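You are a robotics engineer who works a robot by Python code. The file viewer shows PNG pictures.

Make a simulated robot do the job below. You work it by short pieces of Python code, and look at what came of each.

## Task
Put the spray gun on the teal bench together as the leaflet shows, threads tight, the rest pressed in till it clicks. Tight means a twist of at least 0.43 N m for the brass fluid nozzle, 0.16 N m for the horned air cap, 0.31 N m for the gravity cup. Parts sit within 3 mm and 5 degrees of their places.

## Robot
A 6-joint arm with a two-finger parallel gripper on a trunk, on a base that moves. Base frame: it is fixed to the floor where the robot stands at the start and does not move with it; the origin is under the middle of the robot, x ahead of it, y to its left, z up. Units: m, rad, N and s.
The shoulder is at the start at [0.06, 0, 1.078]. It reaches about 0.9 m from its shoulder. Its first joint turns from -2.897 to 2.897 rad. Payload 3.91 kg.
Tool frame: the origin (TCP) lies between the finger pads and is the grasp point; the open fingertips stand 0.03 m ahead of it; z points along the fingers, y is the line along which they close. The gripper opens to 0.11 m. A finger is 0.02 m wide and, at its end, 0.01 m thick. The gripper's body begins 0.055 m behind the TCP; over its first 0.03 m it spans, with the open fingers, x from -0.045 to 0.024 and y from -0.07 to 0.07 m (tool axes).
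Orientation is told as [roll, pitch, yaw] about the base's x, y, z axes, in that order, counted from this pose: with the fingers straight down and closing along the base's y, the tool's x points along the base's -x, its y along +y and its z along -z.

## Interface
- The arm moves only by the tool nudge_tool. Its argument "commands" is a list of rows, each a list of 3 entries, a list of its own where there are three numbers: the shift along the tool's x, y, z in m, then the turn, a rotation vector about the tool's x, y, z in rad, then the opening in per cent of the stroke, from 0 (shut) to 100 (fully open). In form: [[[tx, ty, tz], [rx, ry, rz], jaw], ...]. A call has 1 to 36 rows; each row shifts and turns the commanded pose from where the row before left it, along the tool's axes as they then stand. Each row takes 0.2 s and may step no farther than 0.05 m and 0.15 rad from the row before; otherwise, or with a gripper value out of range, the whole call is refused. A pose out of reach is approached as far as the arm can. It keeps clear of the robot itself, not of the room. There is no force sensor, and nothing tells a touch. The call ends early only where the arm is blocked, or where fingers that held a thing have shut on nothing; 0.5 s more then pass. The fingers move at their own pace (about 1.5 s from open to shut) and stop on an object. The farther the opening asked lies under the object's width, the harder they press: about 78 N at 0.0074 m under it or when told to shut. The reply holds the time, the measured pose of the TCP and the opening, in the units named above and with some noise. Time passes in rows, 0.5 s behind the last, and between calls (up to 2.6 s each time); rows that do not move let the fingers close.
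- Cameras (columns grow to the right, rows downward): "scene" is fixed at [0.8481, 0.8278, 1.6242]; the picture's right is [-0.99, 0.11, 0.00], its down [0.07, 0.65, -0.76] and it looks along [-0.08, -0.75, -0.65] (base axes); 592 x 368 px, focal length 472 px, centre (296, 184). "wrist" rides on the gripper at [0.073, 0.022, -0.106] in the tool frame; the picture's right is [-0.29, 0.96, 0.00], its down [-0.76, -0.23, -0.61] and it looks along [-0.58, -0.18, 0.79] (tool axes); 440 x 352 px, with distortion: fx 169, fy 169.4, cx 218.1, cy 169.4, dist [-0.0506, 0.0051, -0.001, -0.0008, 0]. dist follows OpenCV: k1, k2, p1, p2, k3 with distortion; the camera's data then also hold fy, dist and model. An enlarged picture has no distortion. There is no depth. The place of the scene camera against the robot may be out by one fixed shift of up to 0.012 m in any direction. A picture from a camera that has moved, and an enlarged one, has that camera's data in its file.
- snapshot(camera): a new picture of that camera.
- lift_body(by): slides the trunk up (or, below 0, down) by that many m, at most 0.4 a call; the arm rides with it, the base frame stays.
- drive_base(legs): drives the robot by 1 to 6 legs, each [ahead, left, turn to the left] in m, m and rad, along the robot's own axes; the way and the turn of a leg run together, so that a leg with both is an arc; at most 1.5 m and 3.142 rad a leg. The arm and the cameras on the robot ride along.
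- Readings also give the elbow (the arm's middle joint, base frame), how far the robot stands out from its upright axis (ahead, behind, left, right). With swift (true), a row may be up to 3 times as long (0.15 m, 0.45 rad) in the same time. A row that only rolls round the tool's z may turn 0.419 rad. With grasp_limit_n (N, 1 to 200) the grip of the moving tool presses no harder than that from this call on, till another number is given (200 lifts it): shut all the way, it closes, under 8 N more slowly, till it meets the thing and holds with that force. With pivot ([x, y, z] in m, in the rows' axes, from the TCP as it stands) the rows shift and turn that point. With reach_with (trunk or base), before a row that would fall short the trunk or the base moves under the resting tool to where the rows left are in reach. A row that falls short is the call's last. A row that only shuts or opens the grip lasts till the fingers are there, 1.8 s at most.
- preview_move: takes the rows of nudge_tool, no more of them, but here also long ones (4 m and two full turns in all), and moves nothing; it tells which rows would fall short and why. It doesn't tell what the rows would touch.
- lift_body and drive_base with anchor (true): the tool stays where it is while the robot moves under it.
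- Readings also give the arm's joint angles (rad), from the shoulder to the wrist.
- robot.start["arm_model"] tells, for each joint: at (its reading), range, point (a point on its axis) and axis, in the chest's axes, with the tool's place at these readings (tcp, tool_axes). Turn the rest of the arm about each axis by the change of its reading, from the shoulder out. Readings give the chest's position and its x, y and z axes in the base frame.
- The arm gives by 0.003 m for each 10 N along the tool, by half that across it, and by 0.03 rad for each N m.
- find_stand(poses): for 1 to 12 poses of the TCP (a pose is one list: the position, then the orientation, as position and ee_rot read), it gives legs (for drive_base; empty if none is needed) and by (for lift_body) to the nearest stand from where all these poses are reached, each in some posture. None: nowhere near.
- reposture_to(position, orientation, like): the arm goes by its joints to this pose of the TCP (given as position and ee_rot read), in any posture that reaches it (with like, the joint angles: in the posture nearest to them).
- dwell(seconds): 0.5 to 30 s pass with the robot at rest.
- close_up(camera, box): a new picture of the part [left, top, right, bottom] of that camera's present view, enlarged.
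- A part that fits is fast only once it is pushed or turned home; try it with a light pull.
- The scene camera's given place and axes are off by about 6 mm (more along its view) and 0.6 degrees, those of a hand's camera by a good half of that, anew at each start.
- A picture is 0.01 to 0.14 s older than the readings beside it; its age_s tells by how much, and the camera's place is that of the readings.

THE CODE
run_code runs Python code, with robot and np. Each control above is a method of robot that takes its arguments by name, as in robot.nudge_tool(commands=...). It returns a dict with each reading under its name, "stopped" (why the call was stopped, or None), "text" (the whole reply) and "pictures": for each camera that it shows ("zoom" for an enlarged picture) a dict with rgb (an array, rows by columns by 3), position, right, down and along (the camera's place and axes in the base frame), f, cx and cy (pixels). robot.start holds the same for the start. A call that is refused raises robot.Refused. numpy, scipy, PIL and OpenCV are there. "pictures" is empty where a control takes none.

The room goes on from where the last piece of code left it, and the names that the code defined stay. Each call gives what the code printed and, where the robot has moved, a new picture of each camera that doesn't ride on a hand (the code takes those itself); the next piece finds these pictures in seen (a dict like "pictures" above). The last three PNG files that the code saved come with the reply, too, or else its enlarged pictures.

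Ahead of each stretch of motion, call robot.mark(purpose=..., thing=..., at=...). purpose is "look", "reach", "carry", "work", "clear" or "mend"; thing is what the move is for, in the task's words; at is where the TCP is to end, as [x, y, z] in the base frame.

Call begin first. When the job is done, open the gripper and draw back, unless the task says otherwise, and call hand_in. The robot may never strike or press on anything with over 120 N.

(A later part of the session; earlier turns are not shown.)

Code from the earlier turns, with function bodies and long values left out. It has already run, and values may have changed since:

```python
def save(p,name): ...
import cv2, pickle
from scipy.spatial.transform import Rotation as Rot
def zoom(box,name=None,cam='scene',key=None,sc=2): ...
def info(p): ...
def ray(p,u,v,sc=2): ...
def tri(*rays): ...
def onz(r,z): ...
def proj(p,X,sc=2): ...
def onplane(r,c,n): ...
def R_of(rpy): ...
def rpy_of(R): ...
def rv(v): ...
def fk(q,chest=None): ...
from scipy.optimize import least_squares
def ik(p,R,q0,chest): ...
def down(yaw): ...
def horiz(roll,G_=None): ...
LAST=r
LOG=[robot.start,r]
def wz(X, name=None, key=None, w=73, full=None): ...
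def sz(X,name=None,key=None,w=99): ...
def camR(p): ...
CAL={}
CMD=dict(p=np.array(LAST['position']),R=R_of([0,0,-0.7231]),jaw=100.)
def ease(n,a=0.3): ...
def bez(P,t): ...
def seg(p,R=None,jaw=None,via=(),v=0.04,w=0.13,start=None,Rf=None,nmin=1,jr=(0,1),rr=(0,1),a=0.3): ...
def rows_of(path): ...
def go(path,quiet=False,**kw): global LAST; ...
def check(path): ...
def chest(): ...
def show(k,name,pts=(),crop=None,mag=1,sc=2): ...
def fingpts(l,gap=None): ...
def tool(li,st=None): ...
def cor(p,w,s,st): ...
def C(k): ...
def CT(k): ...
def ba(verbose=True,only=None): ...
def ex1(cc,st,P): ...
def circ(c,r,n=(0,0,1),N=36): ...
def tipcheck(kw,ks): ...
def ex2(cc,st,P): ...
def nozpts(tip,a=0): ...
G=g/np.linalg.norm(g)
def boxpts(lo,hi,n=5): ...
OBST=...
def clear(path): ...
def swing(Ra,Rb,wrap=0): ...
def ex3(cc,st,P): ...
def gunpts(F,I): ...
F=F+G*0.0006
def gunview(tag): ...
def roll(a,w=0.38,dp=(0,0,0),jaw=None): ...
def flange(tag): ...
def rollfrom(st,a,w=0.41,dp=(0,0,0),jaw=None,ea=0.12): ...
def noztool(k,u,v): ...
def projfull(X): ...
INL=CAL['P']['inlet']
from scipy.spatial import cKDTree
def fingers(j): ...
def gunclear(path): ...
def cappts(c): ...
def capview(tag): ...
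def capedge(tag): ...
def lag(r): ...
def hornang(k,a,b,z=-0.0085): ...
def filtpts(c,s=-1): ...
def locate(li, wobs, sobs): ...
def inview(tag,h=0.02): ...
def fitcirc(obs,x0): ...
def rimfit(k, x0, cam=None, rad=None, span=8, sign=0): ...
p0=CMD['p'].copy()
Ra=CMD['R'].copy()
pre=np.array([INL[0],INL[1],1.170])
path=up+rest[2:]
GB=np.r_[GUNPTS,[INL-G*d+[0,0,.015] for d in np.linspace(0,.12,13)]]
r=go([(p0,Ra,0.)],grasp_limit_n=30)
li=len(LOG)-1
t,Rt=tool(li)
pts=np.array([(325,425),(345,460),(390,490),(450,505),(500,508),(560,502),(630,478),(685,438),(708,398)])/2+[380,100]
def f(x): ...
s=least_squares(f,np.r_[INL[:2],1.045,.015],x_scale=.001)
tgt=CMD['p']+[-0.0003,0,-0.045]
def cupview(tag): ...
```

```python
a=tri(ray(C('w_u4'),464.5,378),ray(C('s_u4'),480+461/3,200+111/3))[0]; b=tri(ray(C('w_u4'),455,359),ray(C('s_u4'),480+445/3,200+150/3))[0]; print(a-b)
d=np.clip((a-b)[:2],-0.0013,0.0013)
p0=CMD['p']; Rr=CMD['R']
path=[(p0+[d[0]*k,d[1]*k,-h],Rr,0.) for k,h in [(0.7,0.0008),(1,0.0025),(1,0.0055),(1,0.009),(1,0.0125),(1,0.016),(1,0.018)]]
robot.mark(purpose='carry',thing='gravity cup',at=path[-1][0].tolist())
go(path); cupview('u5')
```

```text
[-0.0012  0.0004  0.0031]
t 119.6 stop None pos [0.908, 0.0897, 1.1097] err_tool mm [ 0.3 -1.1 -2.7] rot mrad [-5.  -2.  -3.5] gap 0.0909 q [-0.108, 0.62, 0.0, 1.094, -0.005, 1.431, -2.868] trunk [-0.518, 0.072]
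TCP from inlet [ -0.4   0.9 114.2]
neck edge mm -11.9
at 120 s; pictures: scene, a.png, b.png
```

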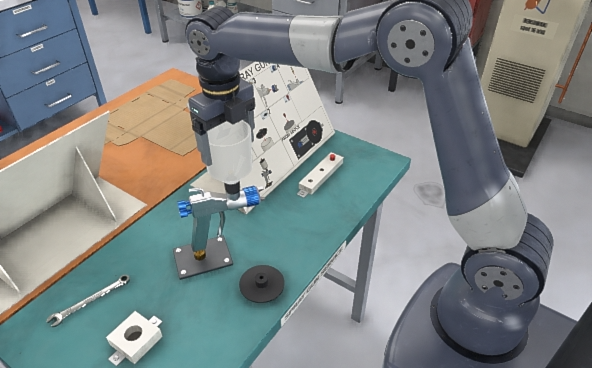

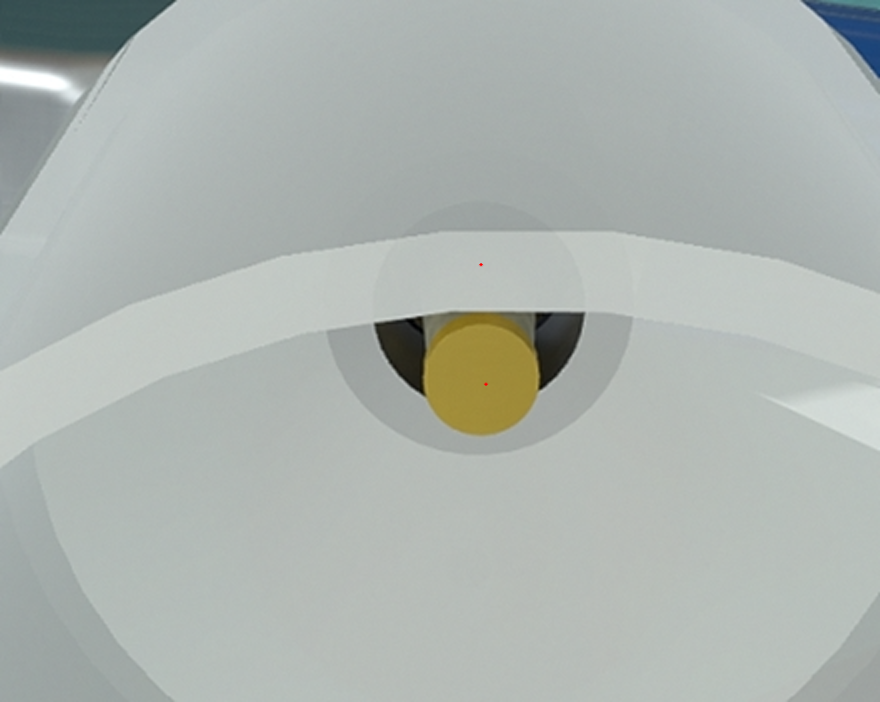

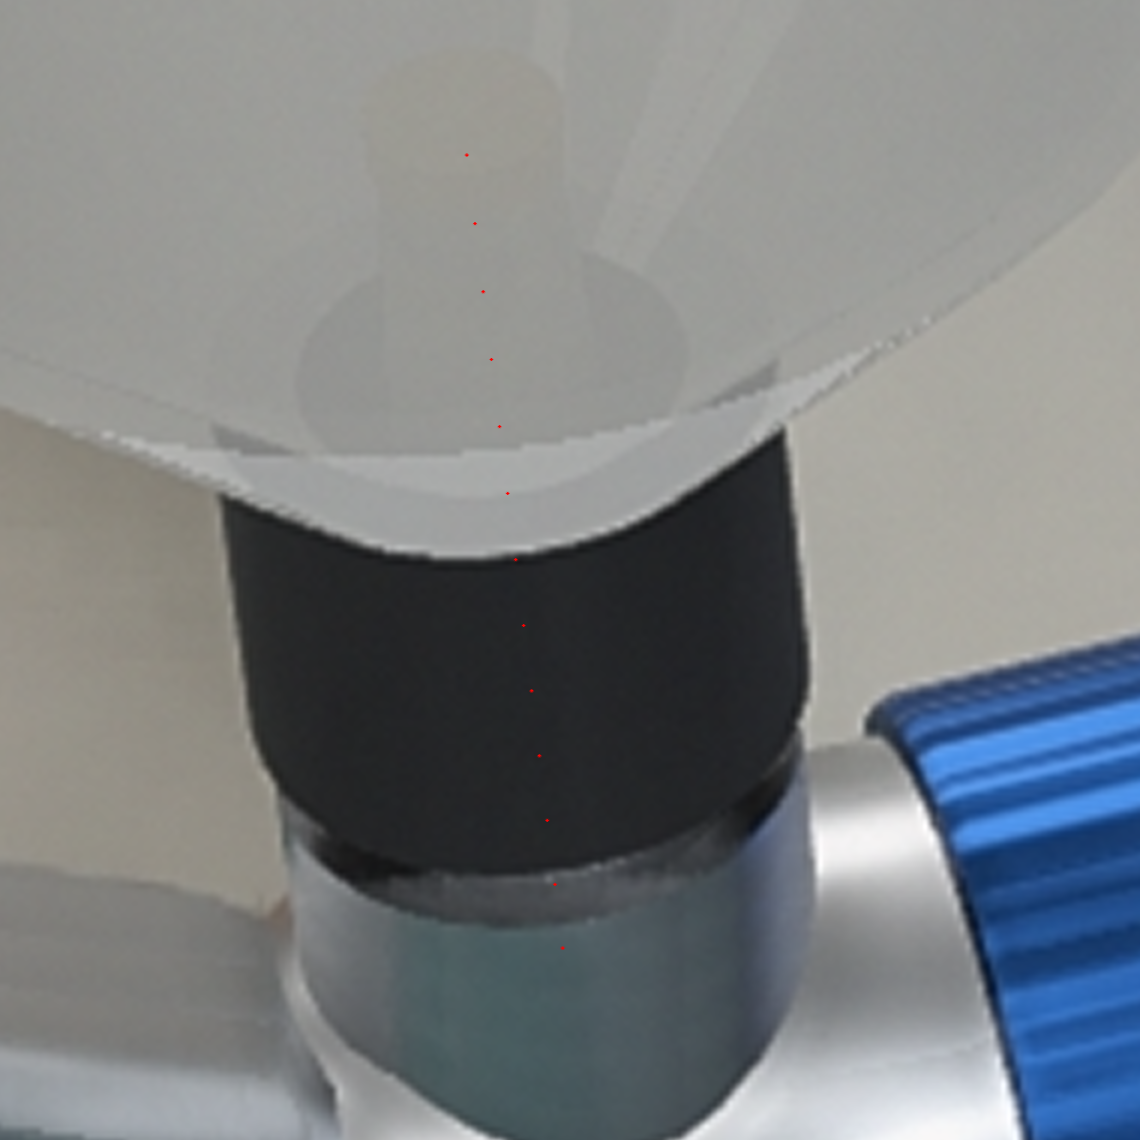

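```python
ecc=np.array([0.0012,0,0]); p0=CMD['p'].copy(); c0=p0+CMD['R']@ecc
path=[(p+CMD['R']@ecc-R@ecc,R,j) for p,R,j in roll(np.radians(331),0.36,dp=[0,0,-0.0017])]
robot.mark(purpose='work',thing='gravity cup',at=path[-1][0].tolist())
r=go(path); totu=331; lag(r); cupview('u6')
def necktop(tag):
    cam=C('s_'+tag); im=cam['rgb'].astype(np.float32).mean(2); hs=np.arange(0.034,0,-0.00005); sc=[]
    d0=cam['position']-INL; a=np.arctan2(d0[1],d0[0])+np.radians(np.linspace(-30,30,40))
    for h in hs:
        uv=(proj(cam,INL+np.c_[.016*np.cos(a),.016*np.sin(a),h+0*a],1)-.5).astype(np.float32); sc.append(cv2.remap(im,uv[None,:,0],uv[None,:,1],cv2.INTER_LINEAR).mean())
    sc=np.array(sc); return round(float(hs[np.argmax(sc<(sc[0]+sc.min())/2)])*1e3,2)
print([necktop(k) for k in('u4','u5','u6')])
```

```text
t 123.9 stop None pos [0.9067, 0.0898, 1.1085] err_tool mm [-0.3 -1.  -3.2] rot mrad [-4.   4.  -5.4] gap 0.0909 q [-0.105, 0.616, 0.0, 1.101, -0.002, 1.419, 2.902] trunk [-0.518, 0.072]
  lag [5.4 7.  4.2]
TCP from inlet [ -1.7   1.  113. ]
neck edge mm -13.1
[30.3, 14.15, 12.8]
at 124 s; pictures: scene, a.png, b.png
```

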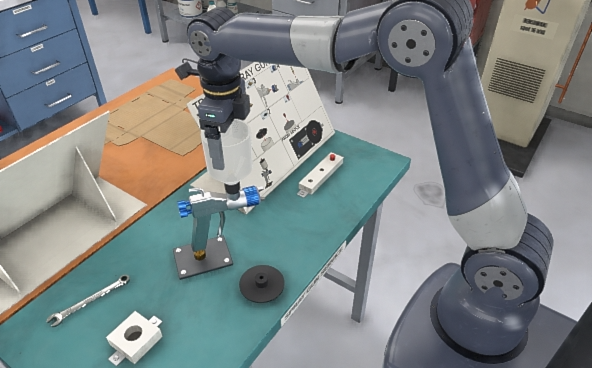

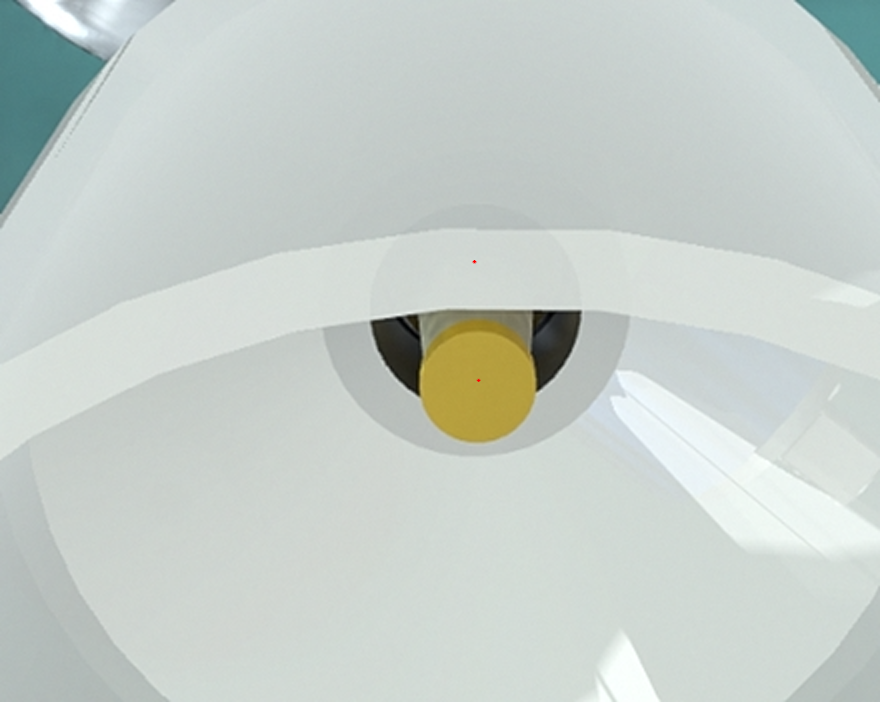

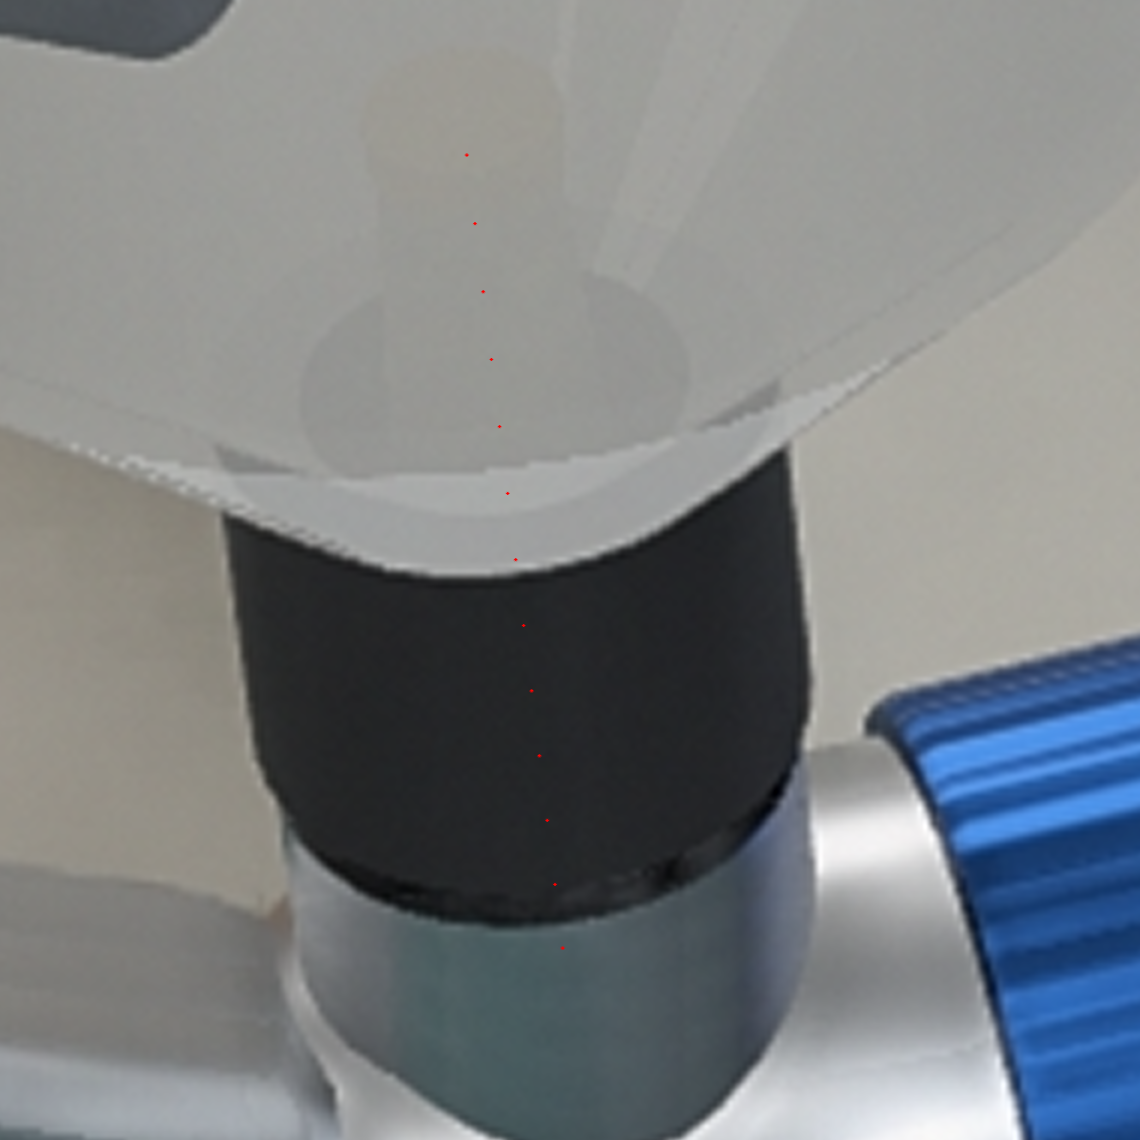

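```python
def stroke(back,fwd,first=None):
    path=[(CMD['p'] if first is None else first,CMD['R'],94.)]
    path+=rollfrom(path[-1],-np.radians(back),w=0.418,ea=0.08)
    path+=[(path[-1][0],path[-1][1],0.)]
    path+=rollfrom(path[-1],np.radians(fwd),0.37,dp=[0,0,-0.0015*fwd/360],ea=0.1)
    robot.mark(purpose='work',thing='gravity cup',at=path[-1][0].tolist())
    return go(path)
r=stroke(330,330,np.array([c0[0],c0[1],CMD['p'][2]+0.0015])); totu+=330; l=lag(r); cupview('u7'); h=necktop('u7'); print(h)
wz(CMD['p'],None,'w_u7w',240); c=rimfit('w_u7w',[0.0,0.0,-0.0168,.0465],span=6)
if l<8 and abs(h-11.42)<0.3 and np.hypot(*c[:2])<0.002 and not r['stopped']:
    r=stroke(330,330); totu+=330; l=lag(r); cupview('u8'); print(necktop('u8'))
print(totu)
```

```text
t 132.2 stop None pos [0.9079, 0.0893, 1.1043] err_tool mm [-0.2 -1.   1.1] rot mrad [-3.  -1.  -5.4] gap 0.0923 q [-0.106, 0.623, 0.0, 1.101, -0.003, 1.417, 2.906] trunk [-0.518, 0.072]
  lag [5.4 3.5 0.9]
TCP from inlet [ -0.5   0.5 108.8]
neck edge mm -13.3
11.4
circle [ 0.0005 -0.     -0.0184] 55 7.291769197649567e-05
t 140.8 stop None pos [0.9069, 0.0897, 1.1027] err_tool mm [-1.3 -1.   1.4] rot mrad [-2.   0.  -6.4] gap 0.0913 q [-0.105, 0.621, 0.0, 1.108, -0.002, 1.412, 2.901] trunk [-0.518, 0.072]
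  lag [6.4 7.6 5.9]
TCP from inlet [ -1.5   0.9 107.2]
neck edge mm -13.6
10.05
991
at 141 s; pictures: scene, a.png, b.png
```

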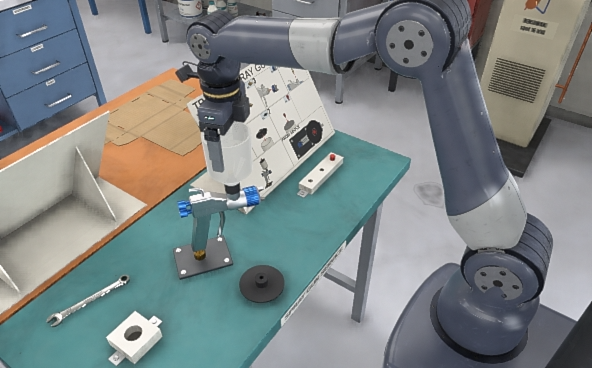

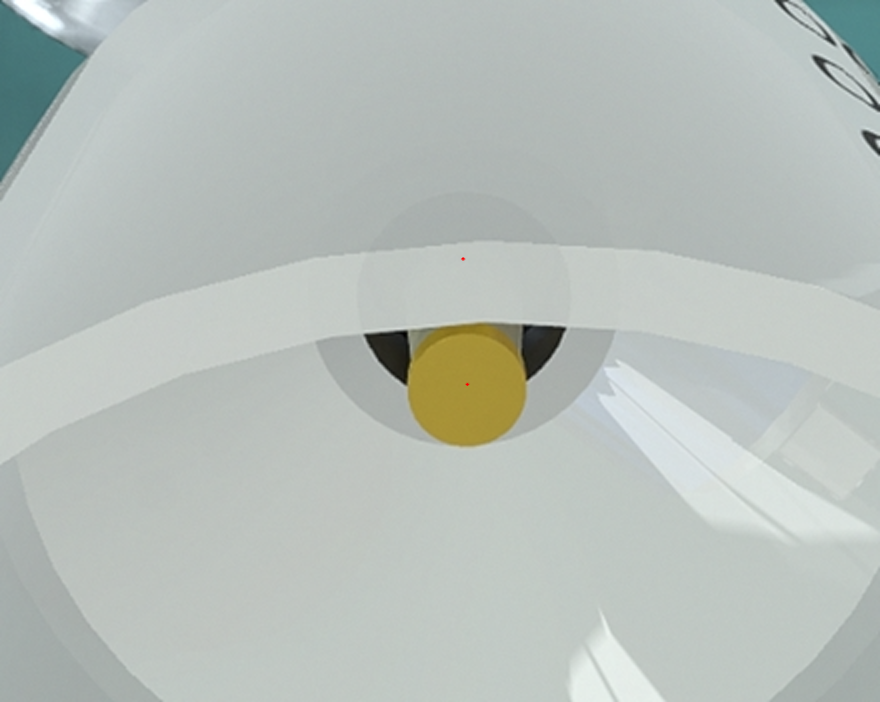

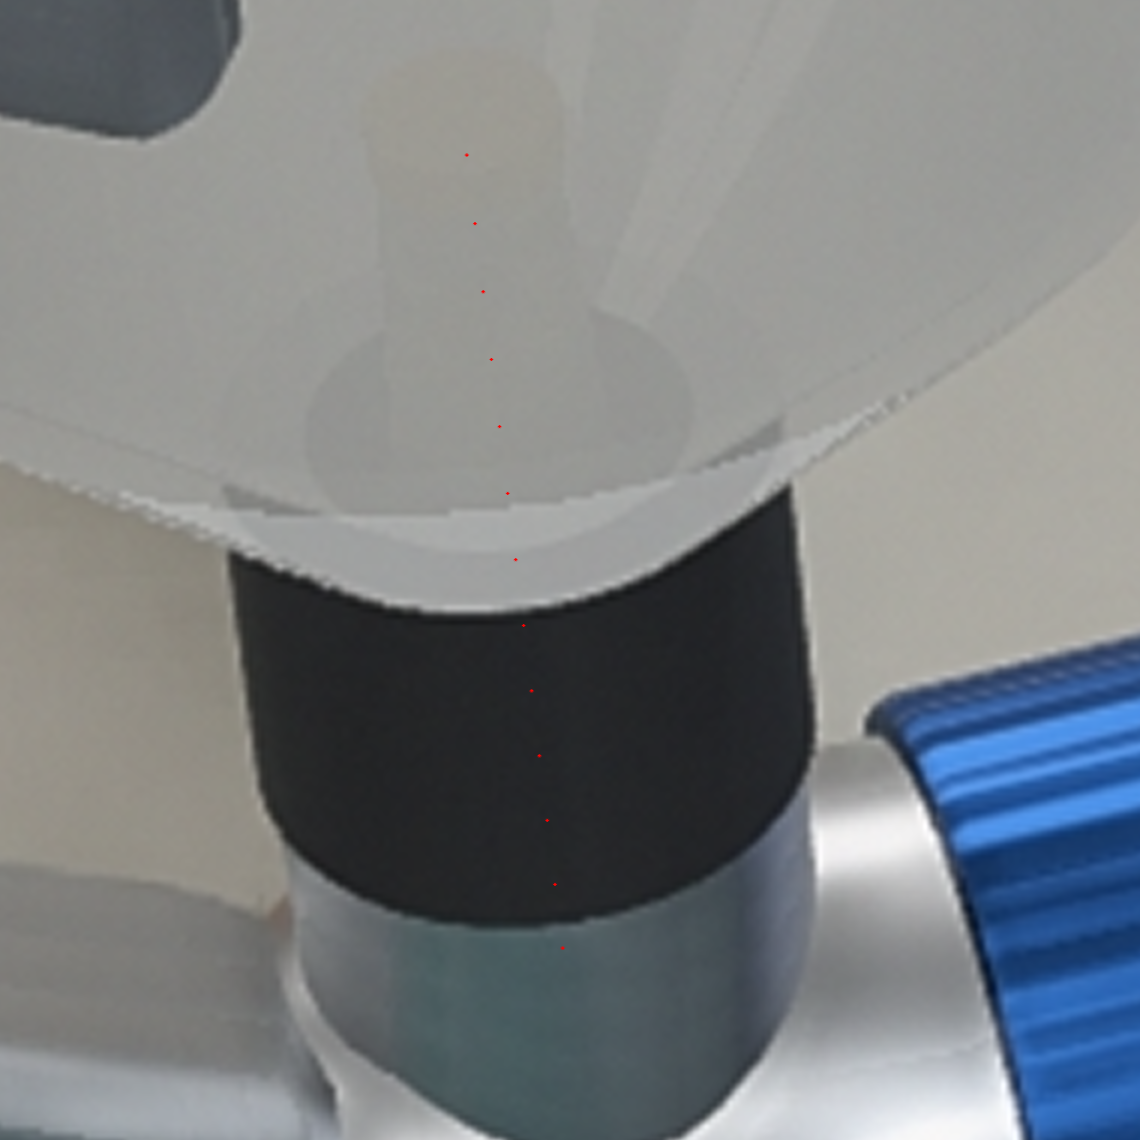

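```python
r=stroke(290,66); totu+=66; l=lag(r)
while l<20 and totu<1100 and not r['stopped']:
    a=8 if l<10 else 4
    r=go(roll(np.radians(a),0.15)); totu+=a; l=lag(r); print(totu)
cupview('u9'); print(necktop('u9'))
```

```text
t 146.4 stop None pos [0.909, 0.0911, 1.1018] err_tool mm [-2.3  2.1  2. ] rot mrad [-2.  5. -6.] gap 0.0906 q [-0.106, 0.627, 0.0, 1.101, -0.002, 1.415, -1.005] trunk [-0.518, 0.072]
  lag [6.  5.4 2.1]
t 147.0 stop None pos [0.9091, 0.091, 1.1017] err_tool mm [-2.   2.3  2.1] rot mrad [ 0.   5.  -6.7] gap 0.0906 q [-0.108, 0.625, 0.0, 1.103, -0.002, 1.415, -0.867] trunk [-0.518, 0.072]
  lag [6.7 9.  3.9]
1065
t 147.6 stop None pos [0.909, 0.0908, 1.1017] err_tool mm [-1.6  2.3  2.1] rot mrad [ -1.    7.  -12.3] gap 0.0906 q [-0.108, 0.627, 0.0, 1.101, -0.003, 1.419, -0.731] trunk [-0.518, 0.072]
  lag [12.3 12.   7.4]
1073
t 148.3 stop None pos [0.9086, 0.0907, 1.1017] err_tool mm [-1.   2.4  2.1] rot mrad [  0.    1.  -17.1] gap 0.0906 q [-0.106, 0.625, 0.0, 1.103, 0.0, 1.414, -0.668] trunk [-0.518, 0.072]
  lag [17.1 18.3 14.3]
1077
t 148.8 stop None pos [0.9086, 0.0907, 1.1017] err_tool mm [-0.8  2.4  2.1] rot mrad [  1.1   5.  -23.9] gap 0.0905 q [-0.106, 0.625, 0.0, 1.103, -0.002, 1.414, -0.604] trunk [-0.518, 0.072]
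  lag [23.9 23.5 20.2]
1081
TCP from inlet [  0.2   1.9 106.2]
neck edge mm -14.0
9.65
at 149 s; pictures: scene, a.png, b.png
```

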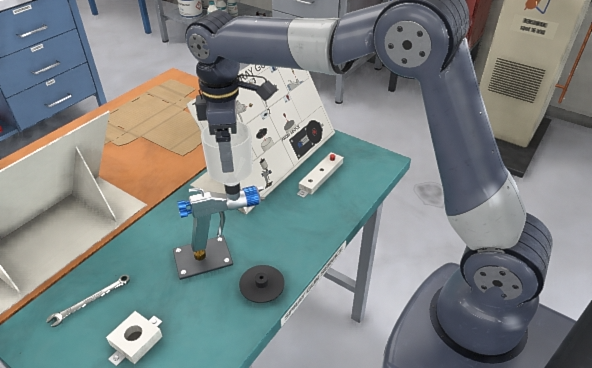

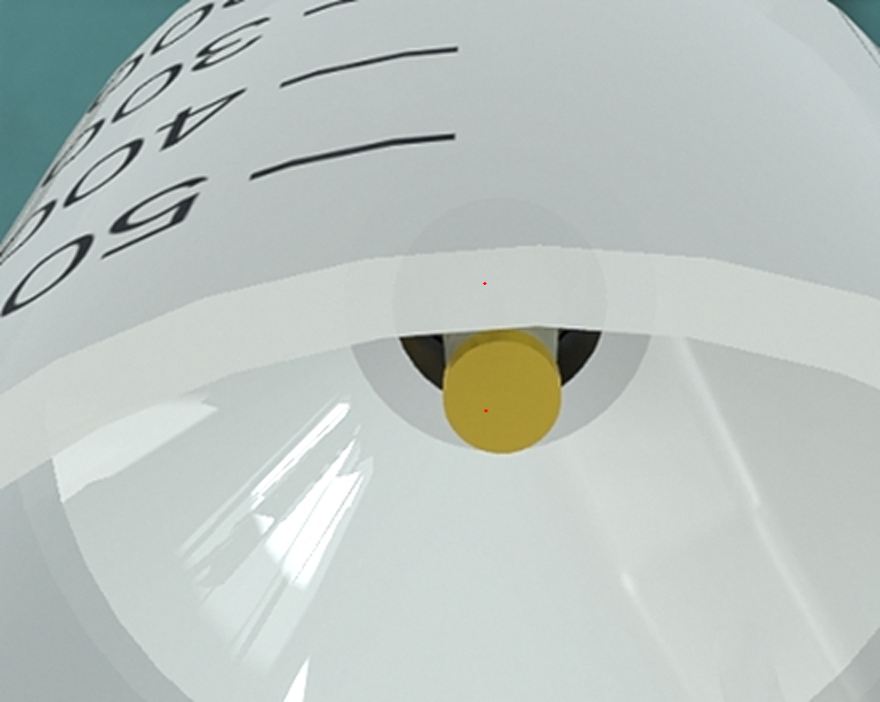

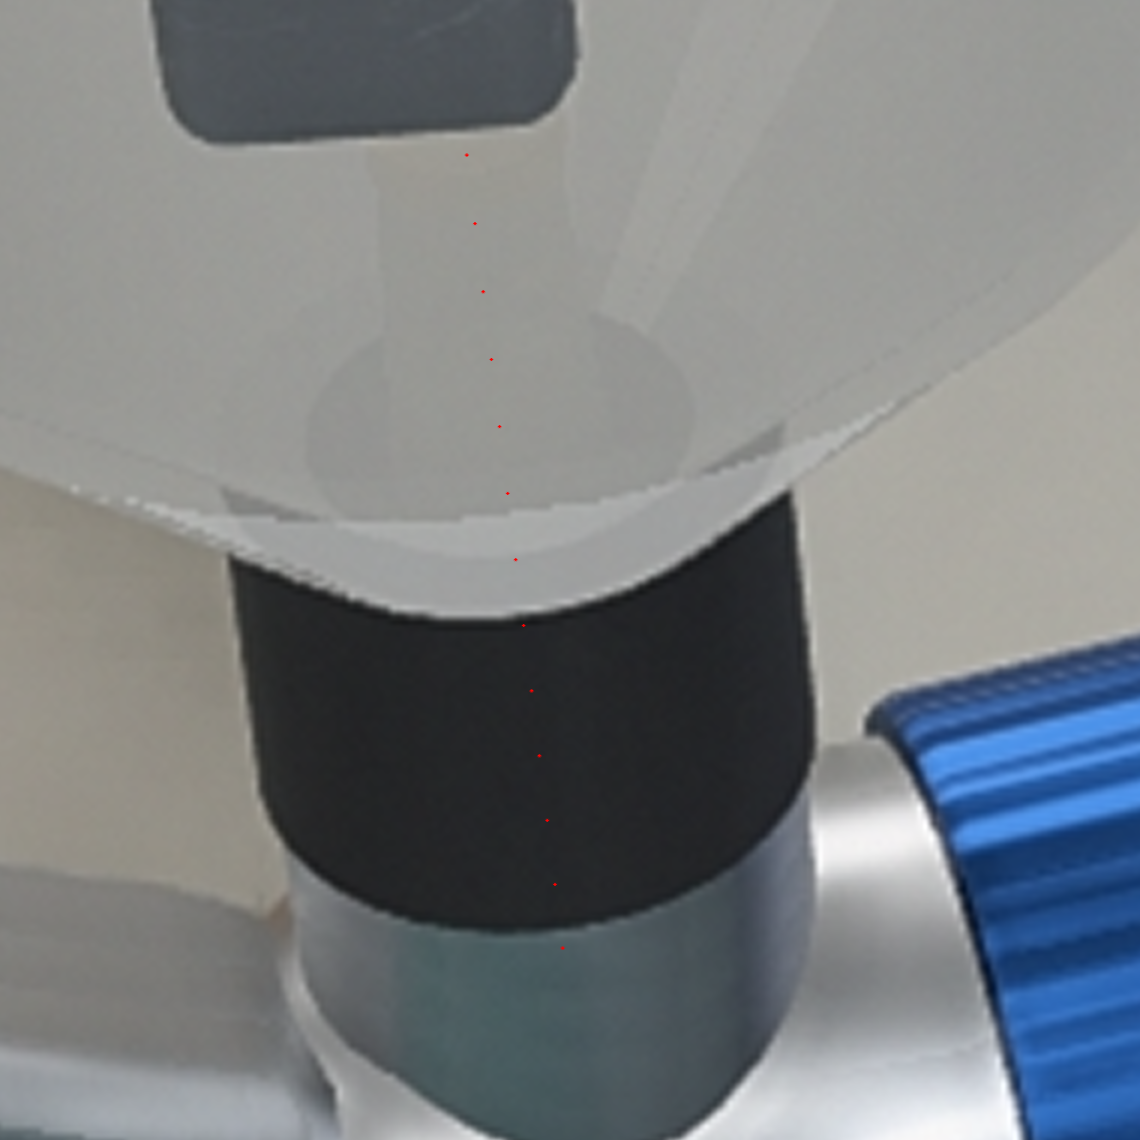

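```python
def hexlines(k,a,d0):
    H=horiz(0); out=[]
    for i in range(6):
        r=0.00745*(H[:,0]*np.cos(np.radians(a+60*i))+H[:,1]*np.sin(np.radians(a+60*i)))
        if r@(C(k)['position']-F)>-0.001: out.append(proj(C(k),np.array([F+r+G*(d0+d) for d in(.003,.006,.009)])))
    return out
ims=[]
for k,a in [('s_n7',175.3+930),('s_n8',175.3+1060-.4),('s_c2',175.3+1075.2),('s_c1',175.3+1075.2)]:
    u,v=proj(C(k),F+G*.008).astype(int); show(k,'a.png',hexlines(k,a,0.0007 if k=='s_n7' else 0),crop=[u-50,v-60,u+80,v+60],mag=5); ims.append(cv2.imread('a.png'))
cv2.imwrite('a.png',np.vstack([np.hstack(ims[:2]),np.hstack(ims[2:])]))
ang=np.arange(-45,50,3.)
for li in (14,15,16,17):
    im=LOG[li]['cam']['rgb'].astype(np.float32)[...,0]; prof=0
    for z in (.025,.026,.027,.028):
        uv=(projfull(np.c_[.0073*np.cos(np.radians(ang)),.0073*np.sin(np.radians(ang)),z+0*ang])-.5).astype(np.float32); prof=prof+cv2.remap(im,uv[None,:,0],uv[None,:,1],cv2.INTER_LINEAR)[0]/4
    print(li,prof.astype(int))
print(ang)
```

```text
Traceback (most recent call last):
  File "code64", line 15, in <module>
    uv=(projfull(np.c_[.0073*np.cos(np.radians(ang)),.0073*np.sin(np.radians(ang)),z+0*ang])-.5).astype(np.float32); prof=prof+cv2.remap(im,uv[None,:,0],uv[None,:,1],cv2.INTER_LINEAR)[0]/4
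        ~~~~~~~~^^^^^^^^^^^^^^^^^^^^^^^^^^^^^^^^^^^^^^^^^^^^^^^^^^^^^^^^^^^^^^^^^^^^^^^^^^^^
  File "code33", line 5, in projfull
    K=np.array([[f['f'],0,f['cx']],[0,f['fy'],f['cy']],[0,0,1]]); return cv2.projectPoints(d,np.zeros(3),np.zeros(3),K,f['dist'])[0][:,0]
                 ~^^^^^
TypeError: 'function' object is not subscriptable
at 149 s; pictures: a.png
```

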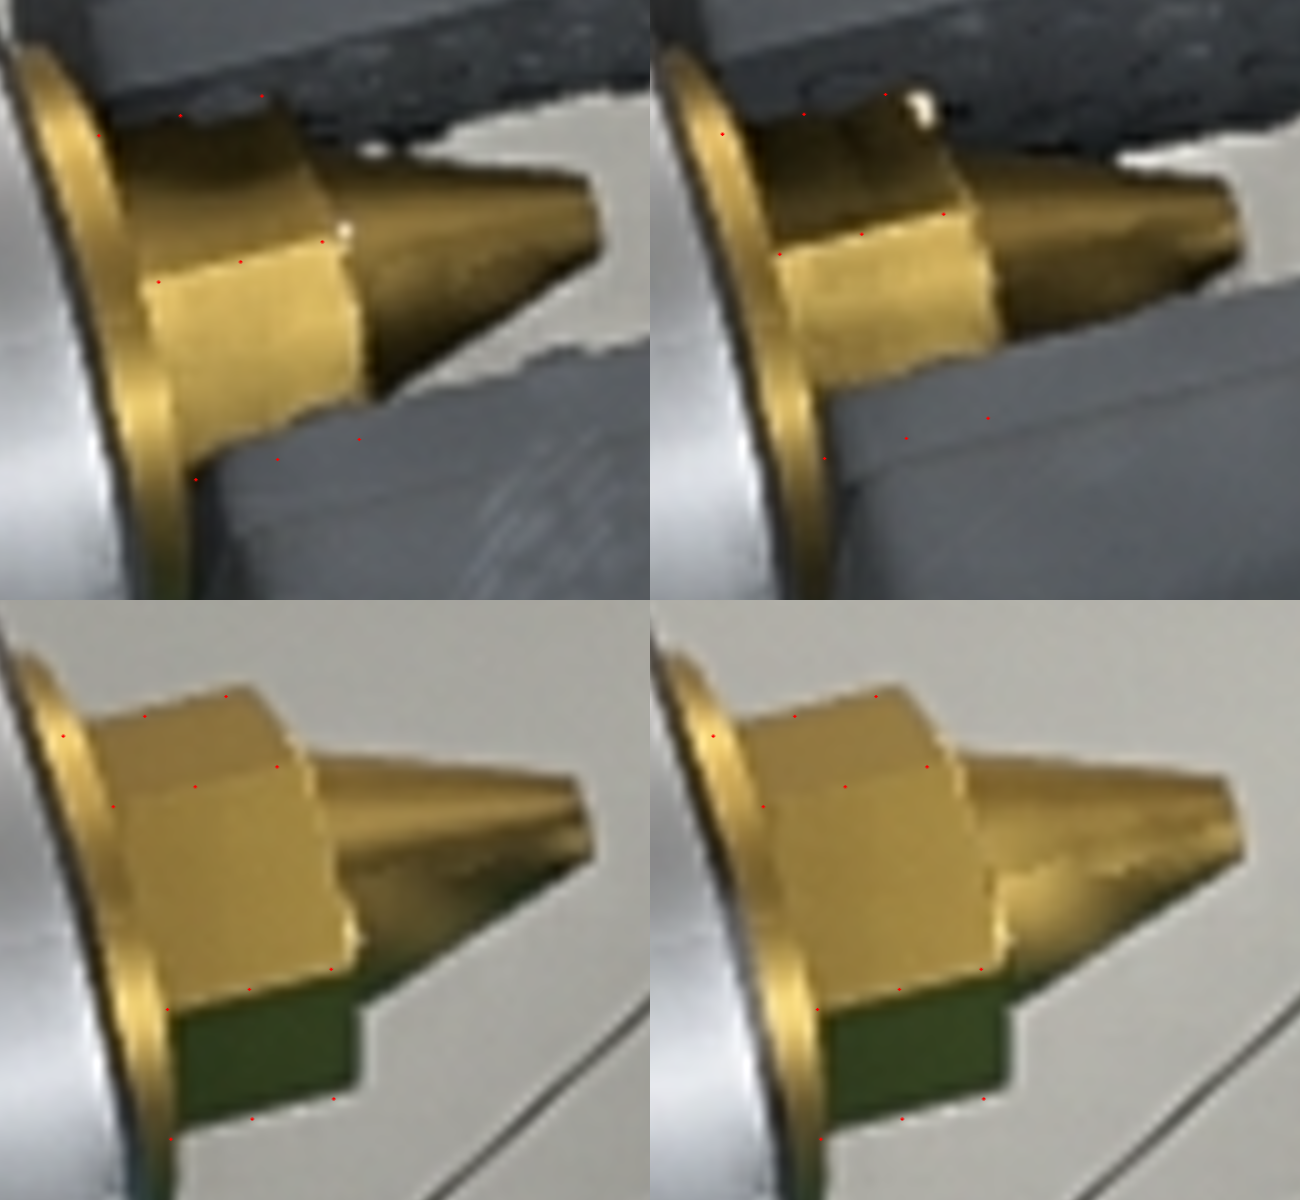

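```python
t,Rt=tool(len(LOG)-1); W=t+[0,0,0.205]
sh=chest()[0]+chest()[1]@[0.06,0,0]; fw=(W-sh)*[1,1,0]; fw/=np.linalg.norm(fw); lat=np.cross([0,0,1],fw)
sz(W-[0,0,.04],None,'s_wr',200)
show('s_wr','a.png',[proj(C('s_wr'),np.r_[circ(W+lat*.035,.035,lat),circ(W-lat*.035,.035,lat),[W+lat*.035],circ(t+[0,0,.125],.042)])])
LH=CAL['P']['lidhole']; print(LH)
def lidpts(c,s=-1): return np.r_[circ(c,.005,N=12),circ(c+[0,0,s*.0015],.014,N=24),circ(c+[0,0,s*.016],.014,N=24),circ(c+[0,0,s*.016],.0475,N=48),circ(c+[0,0,s*.020],.0475,N=48)]
show('s_lid','b.png',[proj(C('s_lid'),lidpts(LH))],crop=[300,100,900,600],mag=2)
```

```text
[0.862  0.2019 0.8305]
at 149 s; pictures: a.png, b.png
```

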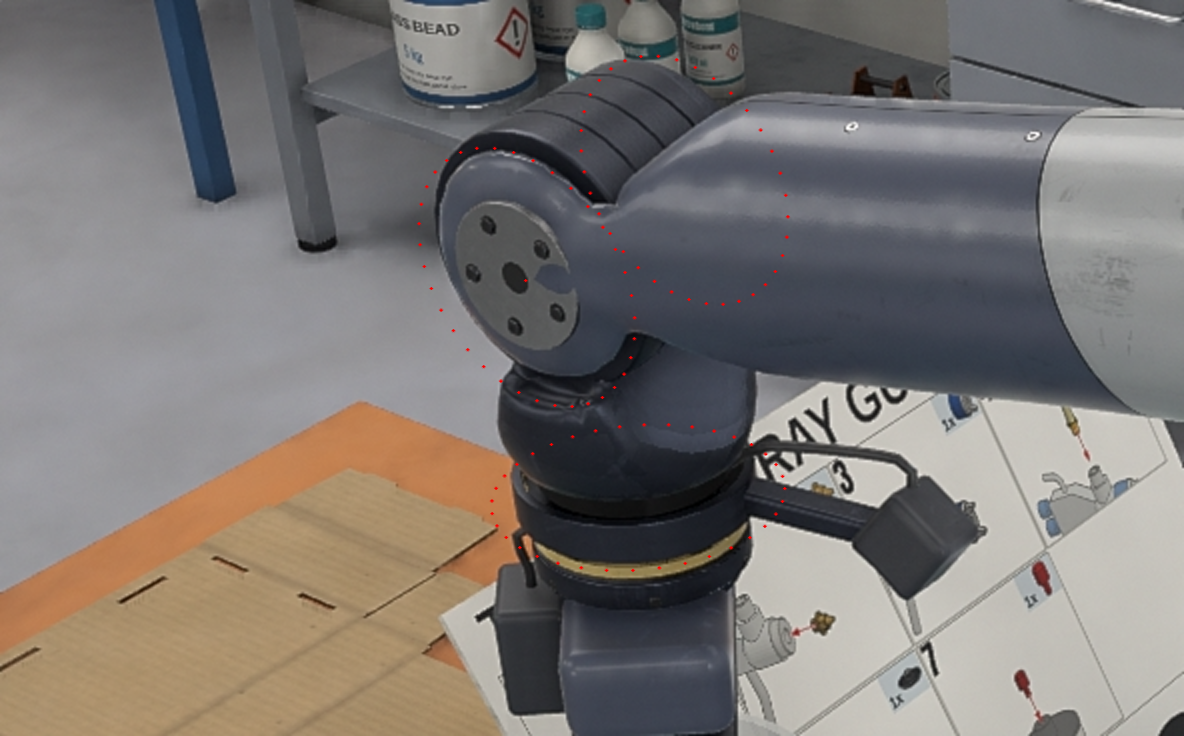

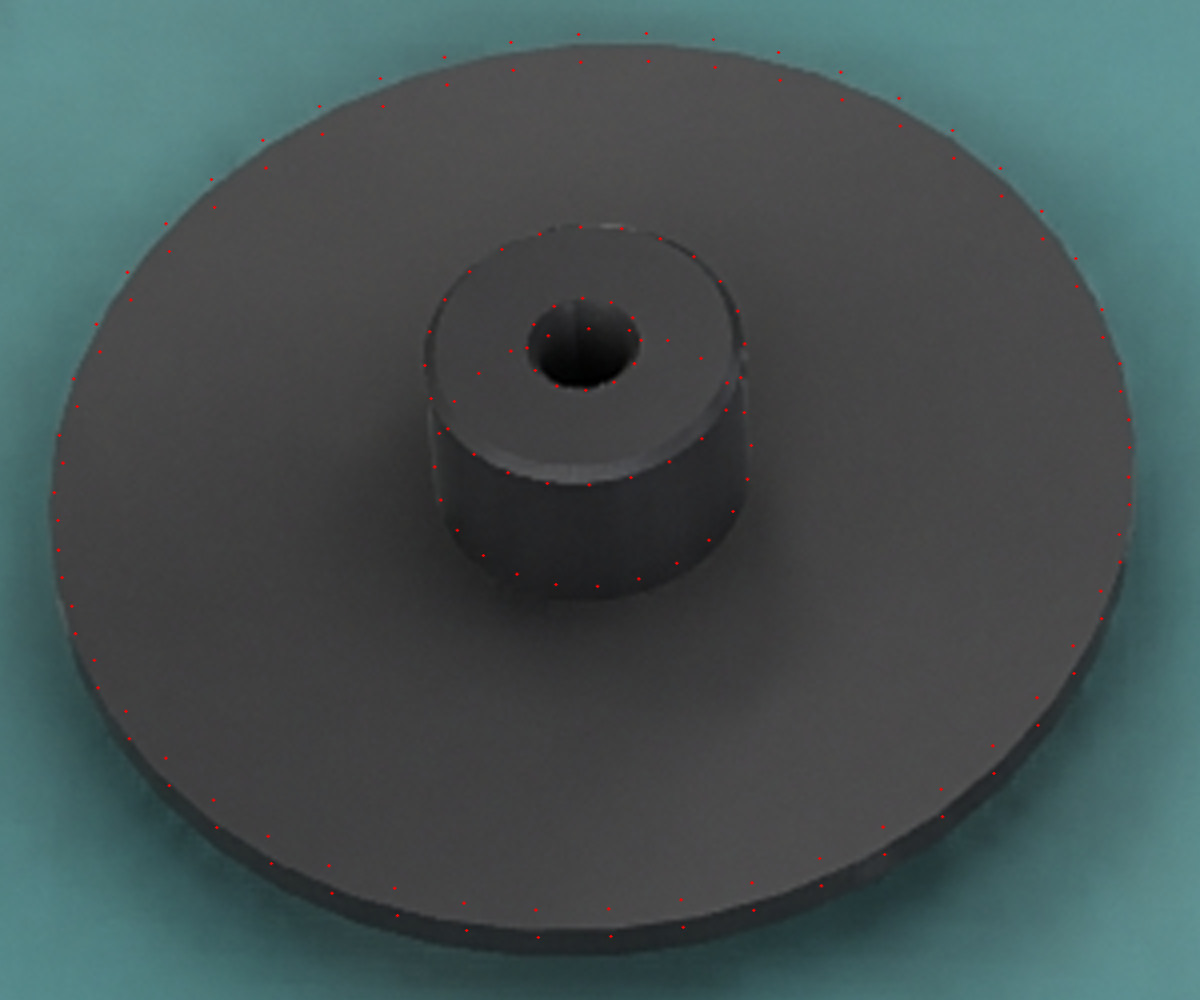

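```python
RIM=np.array([INL[0],INL[1],1.1245])
CUPW=np.concatenate([circ(RIM-[0,0,d],.047,N=48) for d in np.linspace(0,.085,12)]+[circ(RIM-[0,0,.1],.033)])
GUNPTS=np.r_[GB,CUPW]
HAND=np.r_[boxpts([-.026,-.075,-.11],[.026,.075,-.055],9),boxpts([-.045,-.02,-.11],[0,.02,-.06],5),boxpts([-.02,-.02,-.035],[.02,.02,0.003])@rv(CAL['w'][3:]).T+CAL['w'][:3],np.concatenate([circ([0,0,-z],.037 if z<.17 else .05) for z in np.linspace(.11,.24,8)])]
p0=CMD['p'].copy(); Ra=CMD['R'].copy(); YL=np.radians(-60)
grasp=np.array([LH[0],LH[1],0.8445]); out=(LH-INL)*[1,1,0]; out/=np.linalg.norm(out)
back=[(p0,Ra,97.)]+[(p0+[0,0,d],Ra,97.) for d in (0.007,0.022,0.042,0.064)]
rest=seg(grasp,down(YL),42,via=[p0+[0,0,0.125],np.r_[(LH+out*0.045)[:2],1.27],grasp+out*0.02+[0,0,0.2],grasp+[0,0,0.09]],start=back[-1],v=0.042,a=0.22,rr=(0.0,0.4),jr=(0.12,0.5))
path=back+rest[2:]
del OBST['lid']
o=check(path); m=clear(path); gc=gunclear(path); pv=robot.preview_move(commands=rows_of(path))['text']; print(pv); print(np.array([x[0]-grasp for x in path[-7:]])); print([round(float(np.linalg.norm(x[0])),3) for x in rows_of(path)],[round(float(np.linalg.norm(x[1])),3) for x in rows_of(path)])
```

```text
28 rows; qmin [-0.276   0.352   0.      0.925  -0.0006  0.6076 -0.5838  0.    ] 
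 qmax [-0.104   0.8409  0.      1.6981 -0.0001  1.6574  0.6008  0.    ] 
 end [-0.2623  0.8409  0.      1.6917 -0.0006  0.6076  0.5874  0.    ]
{'bench': 0.098, 'leaflet': 0.175}
hand [34, 41, 56, 76, 98, 116, 127, 135, 135, 125, 109, 92, 74, 56, 41, 36, 37, 38, 37, 36, 31, 29, 27, 26, 26, 25, 25, 25] 
fingers [6, 6, 6, 6, 15, 32, 42, 50, 50, 41, 37, 45, 58, 65, 69, 71, 72, 73, 72, 73, 80, 84, 82, 83, 85, 89, 91, 92]
every row is in reach
[[-0.0015  0.0036  0.0777]
 [-0.0008  0.002   0.054 ]
 [-0.0004  0.0009  0.0346]
 [-0.0001  0.0003  0.0195]
 [-0.      0.0001  0.0086]
 [-0.      0.      0.0022]
 [ 0.      0.      0.    ]]
[0.0, 0.007, 0.015, 0.02, 0.022, 0.019, 0.015, 0.019, 0.024, 0.024, 0.024, 0.024, 0.024, 0.024, 0.024, 0.024, 0.024, 0.024, 0.024, 0.024, 0.024, 0.024, 0.024, 0.019, 0.015, 0.011, 0.006, 0.002] [0.0, 0.0, 0.0, 0.0, 0.0, 0.106, 0.082, 0.106, 0.129, 0.129, 0.129, 0.129, 0.129, 0.071, 0.0, 0.0, 0.0, 0.0, 0.0, 0.0, 0.0, 0.0, 0.0, 0.0, 0.0, 0.0, 0.0, 0.0]
at 149 s; pictures: scene
```

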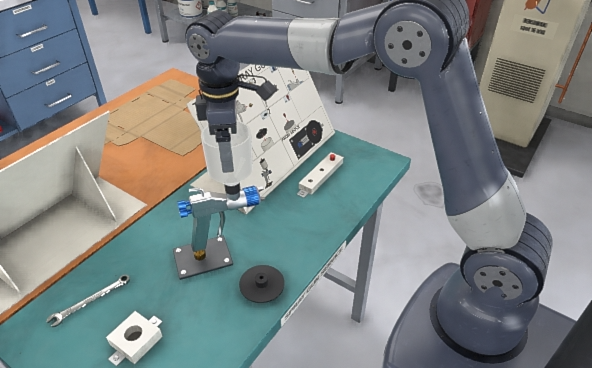

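```python
back=[(p0,Ra,99.)]+[(p0+[0,0,d],Ra,99.) for d in (0.007,0.022,0.042,0.064)]
rest=seg(grasp,down(YL),42,via=[p0+[0,0,0.12],np.r_[(LH+out*0.045)[:2],1.26],grasp+out*0.02+[0,0,0.2],grasp+[0,0,0.09]],start=back[-1],v=0.036,a=0.25,rr=(0.0,0.5),jr=(0.12,0.5))
path=back+rest[1:]; path.pop(5) if np.linalg.norm(rest[2][0]-back[-1][0])<0.035 and Rot.from_matrix(Ra.T@rest[2][1]).magnitude()<0.149 else None
gc=gunclear(path); pv=robot.preview_move(commands=rows_of(path))['text']; print(pv)
if gc>=22 and pv.startswith('every'):
    robot.mark(purpose='reach',thing='cup lid',at=grasp.tolist())
    go(path)
    wz(LH-[0,0,.01],None,'w_l1',150); sz(LH,'b.png','s_l1')
    t,Rt=tool(len(LOG)-1); print(Rt.T@(LH-t))
    show('w_l1','a.png',[proj(CT('w_l1'),lidpts(np.array([0,0,.013]),1)[:36]),proj(CT('w_l1'),circ([0,0,.031],.048,N=48))])
```

```text
hand [34, 41, 56, 76, 98, 120, 130, 132, 120, 100, 79, 57, 39, 36, 38, 37, 36, 31, 29, 27, 26, 25, 25, 25] 
fingers [7, 7, 7, 7, 15, 35, 45, 47, 36, 29, 44, 57, 67, 71, 73, 73, 73, 81, 83, 82, 84, 88, 91, 92]
every row is in reach
t 154.4 stop None pos [0.8625, 0.2037, 0.8426] err_tool mm [1.4 1.3 1.9] rot mrad [ 1.  -2.  -1.2] gap 0.0457 q [-0.265, 0.845, 0.0, 1.698, -0.007, 0.597, 0.593] trunk [-0.518, 0.072]
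[-0.0013 -0.0013  0.0121]
at 154 s; pictures: scene, b.png, a.png
```

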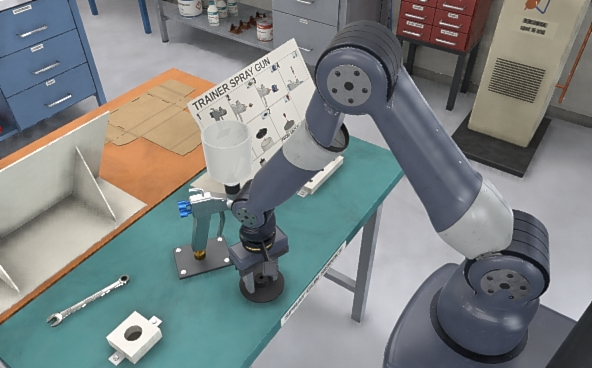

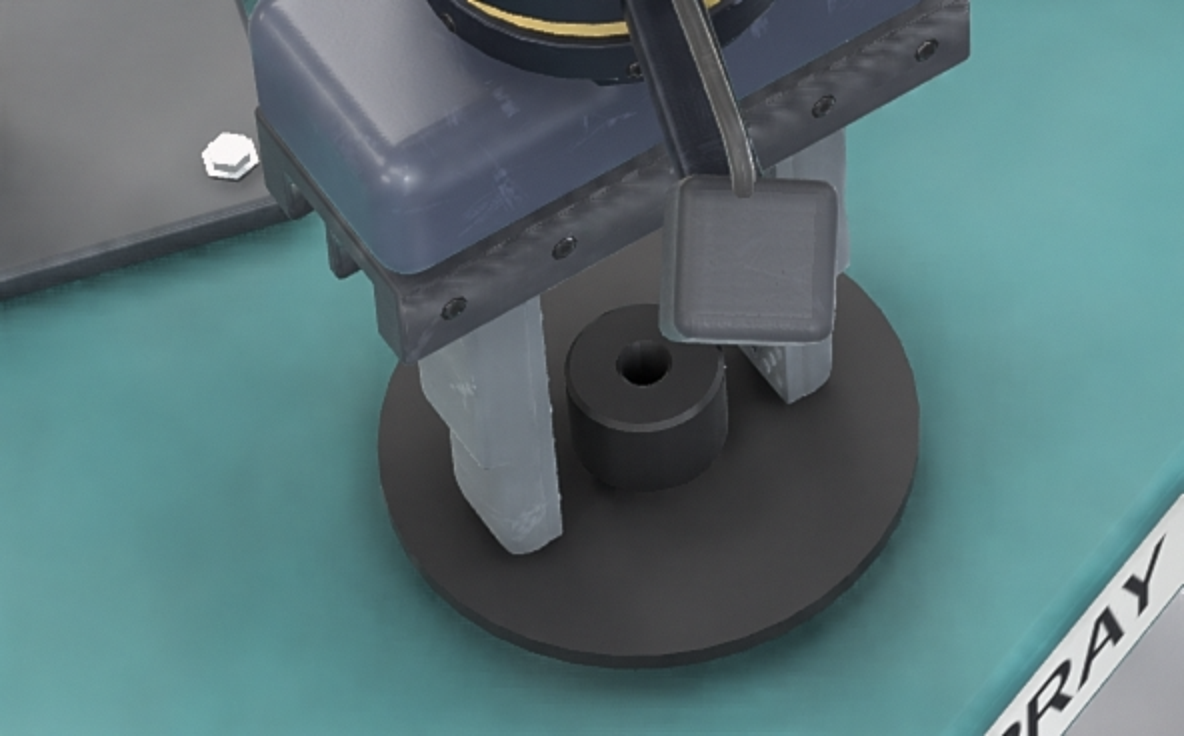

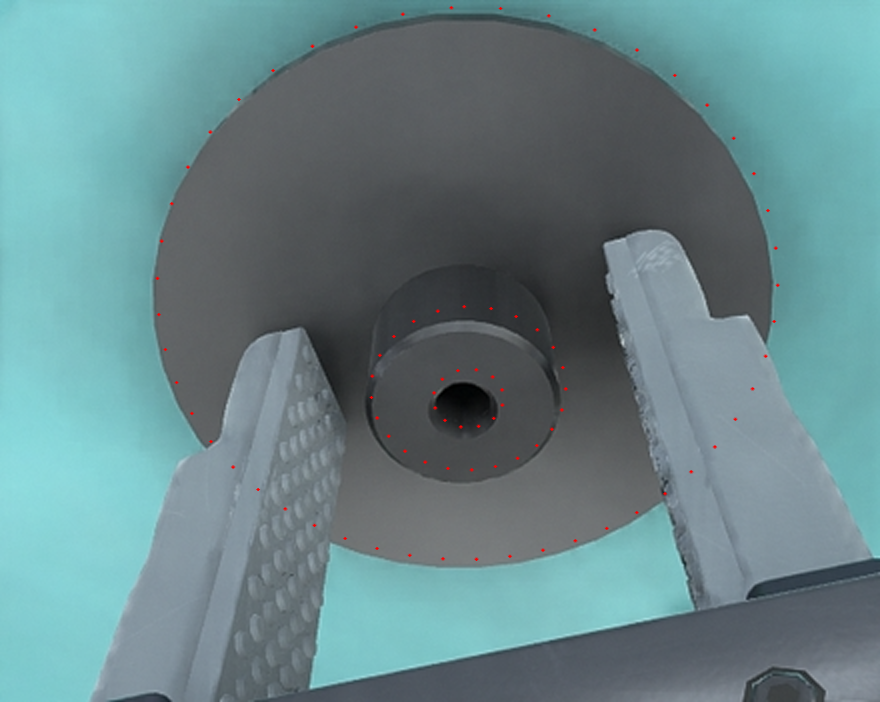

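```python
t,Rt=locate(len(LOG)-1,[('w_l1',LH,463,410)],[('s_l1',np.array([.0096,.024,.0296]),563,533),('s_l1',np.array([.0096,-.024,.0296]),789,404)]); e=Rt.T@(LH-t); print(e)
p0=CMD['p']+Rt@[e[0]*.8,e[1]*.6,0]; Ra=CMD['R'].copy(); Rb=down(np.radians(10))
pre=RIM+[0,0,0.031+0.011+0.012]
up=[(p0+[0,0,h]+out*o_,Ra,0.) for h,o_ in ((0.005,0),(0.018,0.001))]
rest=seg(pre,Rb,0,via=[p0+out*0.02+[0,0,0.16],np.r_[(LH+out*0.05)[:2],1.29],pre+[0,0,0.06]],start=up[-1],v=0.036,a=0.3,rr=(0.5,0.96))
path=up+rest[3:]
o=check(path); gc=gunclear([(p,R,25) for p,R,j in path]); T=cKDTree(GUNPTS)
LIDT=np.r_[circ([0,0,.031],.048),circ([0,0,.035],.048),circ([0,0,.042],.043)]
cc=[round(T.query(LIDT@R.T+p)[0].min()*1e3) for p,R,j in path]; print(cc,[round(float(np.linalg.norm(x[0])),3) for x in rows_of(path)])
pv=robot.preview_move(commands=rows_of(path))['text']; print(pv)
if pv.startswith('every') and gc>=20 and min(cc[:-5])>=20 and max(np.linalg.norm(x[0]) for x in rows_of(path))<0.05:
    r=go([(p0,Ra,34.),(p0,Ra,0.)],grasp_limit_n=60)
    if 0.024<r['finger_gap']<0.029:
        robot.mark(purpose='carry',thing='cup lid',at=pre.tolist())
        go(path)
        wz(RIM+[0,0,.01],'a.png','w_l2',190); sz(RIM+[0,0,.01],None,'s_l2')
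        t,Rt=tool(len(LOG)-1); print(Rt.T@(RIM-t))
        show('s_l2','b.png',[proj(C('s_l2'),np.r_[circ(RIM,.0465,N=60),circ([0,0,.031],.048,N=60)@Rt.T+t])])
```

```text
hand [0.8624 0.2034 0.8425] res [-0.1 -0.3 -0.1  0.1  0.5 -1.2  0.6  1.  -1. ] | cam [0.8626 0.2029 0.8416] fk [0.8606 0.2029 0.842 ] cmd [0.862  0.2019 0.8445]
[-0.0011 -0.0011  0.012 ]
29 rows; qmin [-0.2815  0.3418  0.      0.8918  0.0002  0.6195 -0.7919  0.    ] 
 qmax [-0.1052  0.8296  0.      1.7062  0.0004  1.6934  0.606   0.    ] 
 end [-0.1052  0.5959  0.      0.9213  0.0004  1.6236 -0.7919  0.    ]
hand [24, 25, 28, 29, 31, 32, 34, 40, 41, 42, 42, 41, 40, 47, 59, 75, 91, 107, 125, 139, 147, 148, 143, 136, 127, 120, 114, 110, 109] 
fingers [91, 88, 86, 87, 88, 90, 85, 78, 76, 76, 76, 76, 74, 72, 65, 57, 47, 42, 45, 55, 62, 63, 58, 51, 44, 38, 34, 31, 30]
[129, 118, 104, 96, 87, 78, 70, 65, 63, 66, 59, 45, 38, 35, 32, 27, 20, 18, 28, 42, 51, 51, 46, 39, 30, 23, 17, 14, 13] [0.005, 0.013, 0.02, 0.011, 0.013, 0.016, 0.018, 0.021, 0.022, 0.022, 0.022, 0.022, 0.022, 0.022, 0.022, 0.022, 0.022, 0.022, 0.022, 0.022, 0.021, 0.018, 0.016, 0.013, 0.011, 0.009, 0.006, 0.004, 0.001]
every row is in reach
at 154 s; pictures: scene
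```

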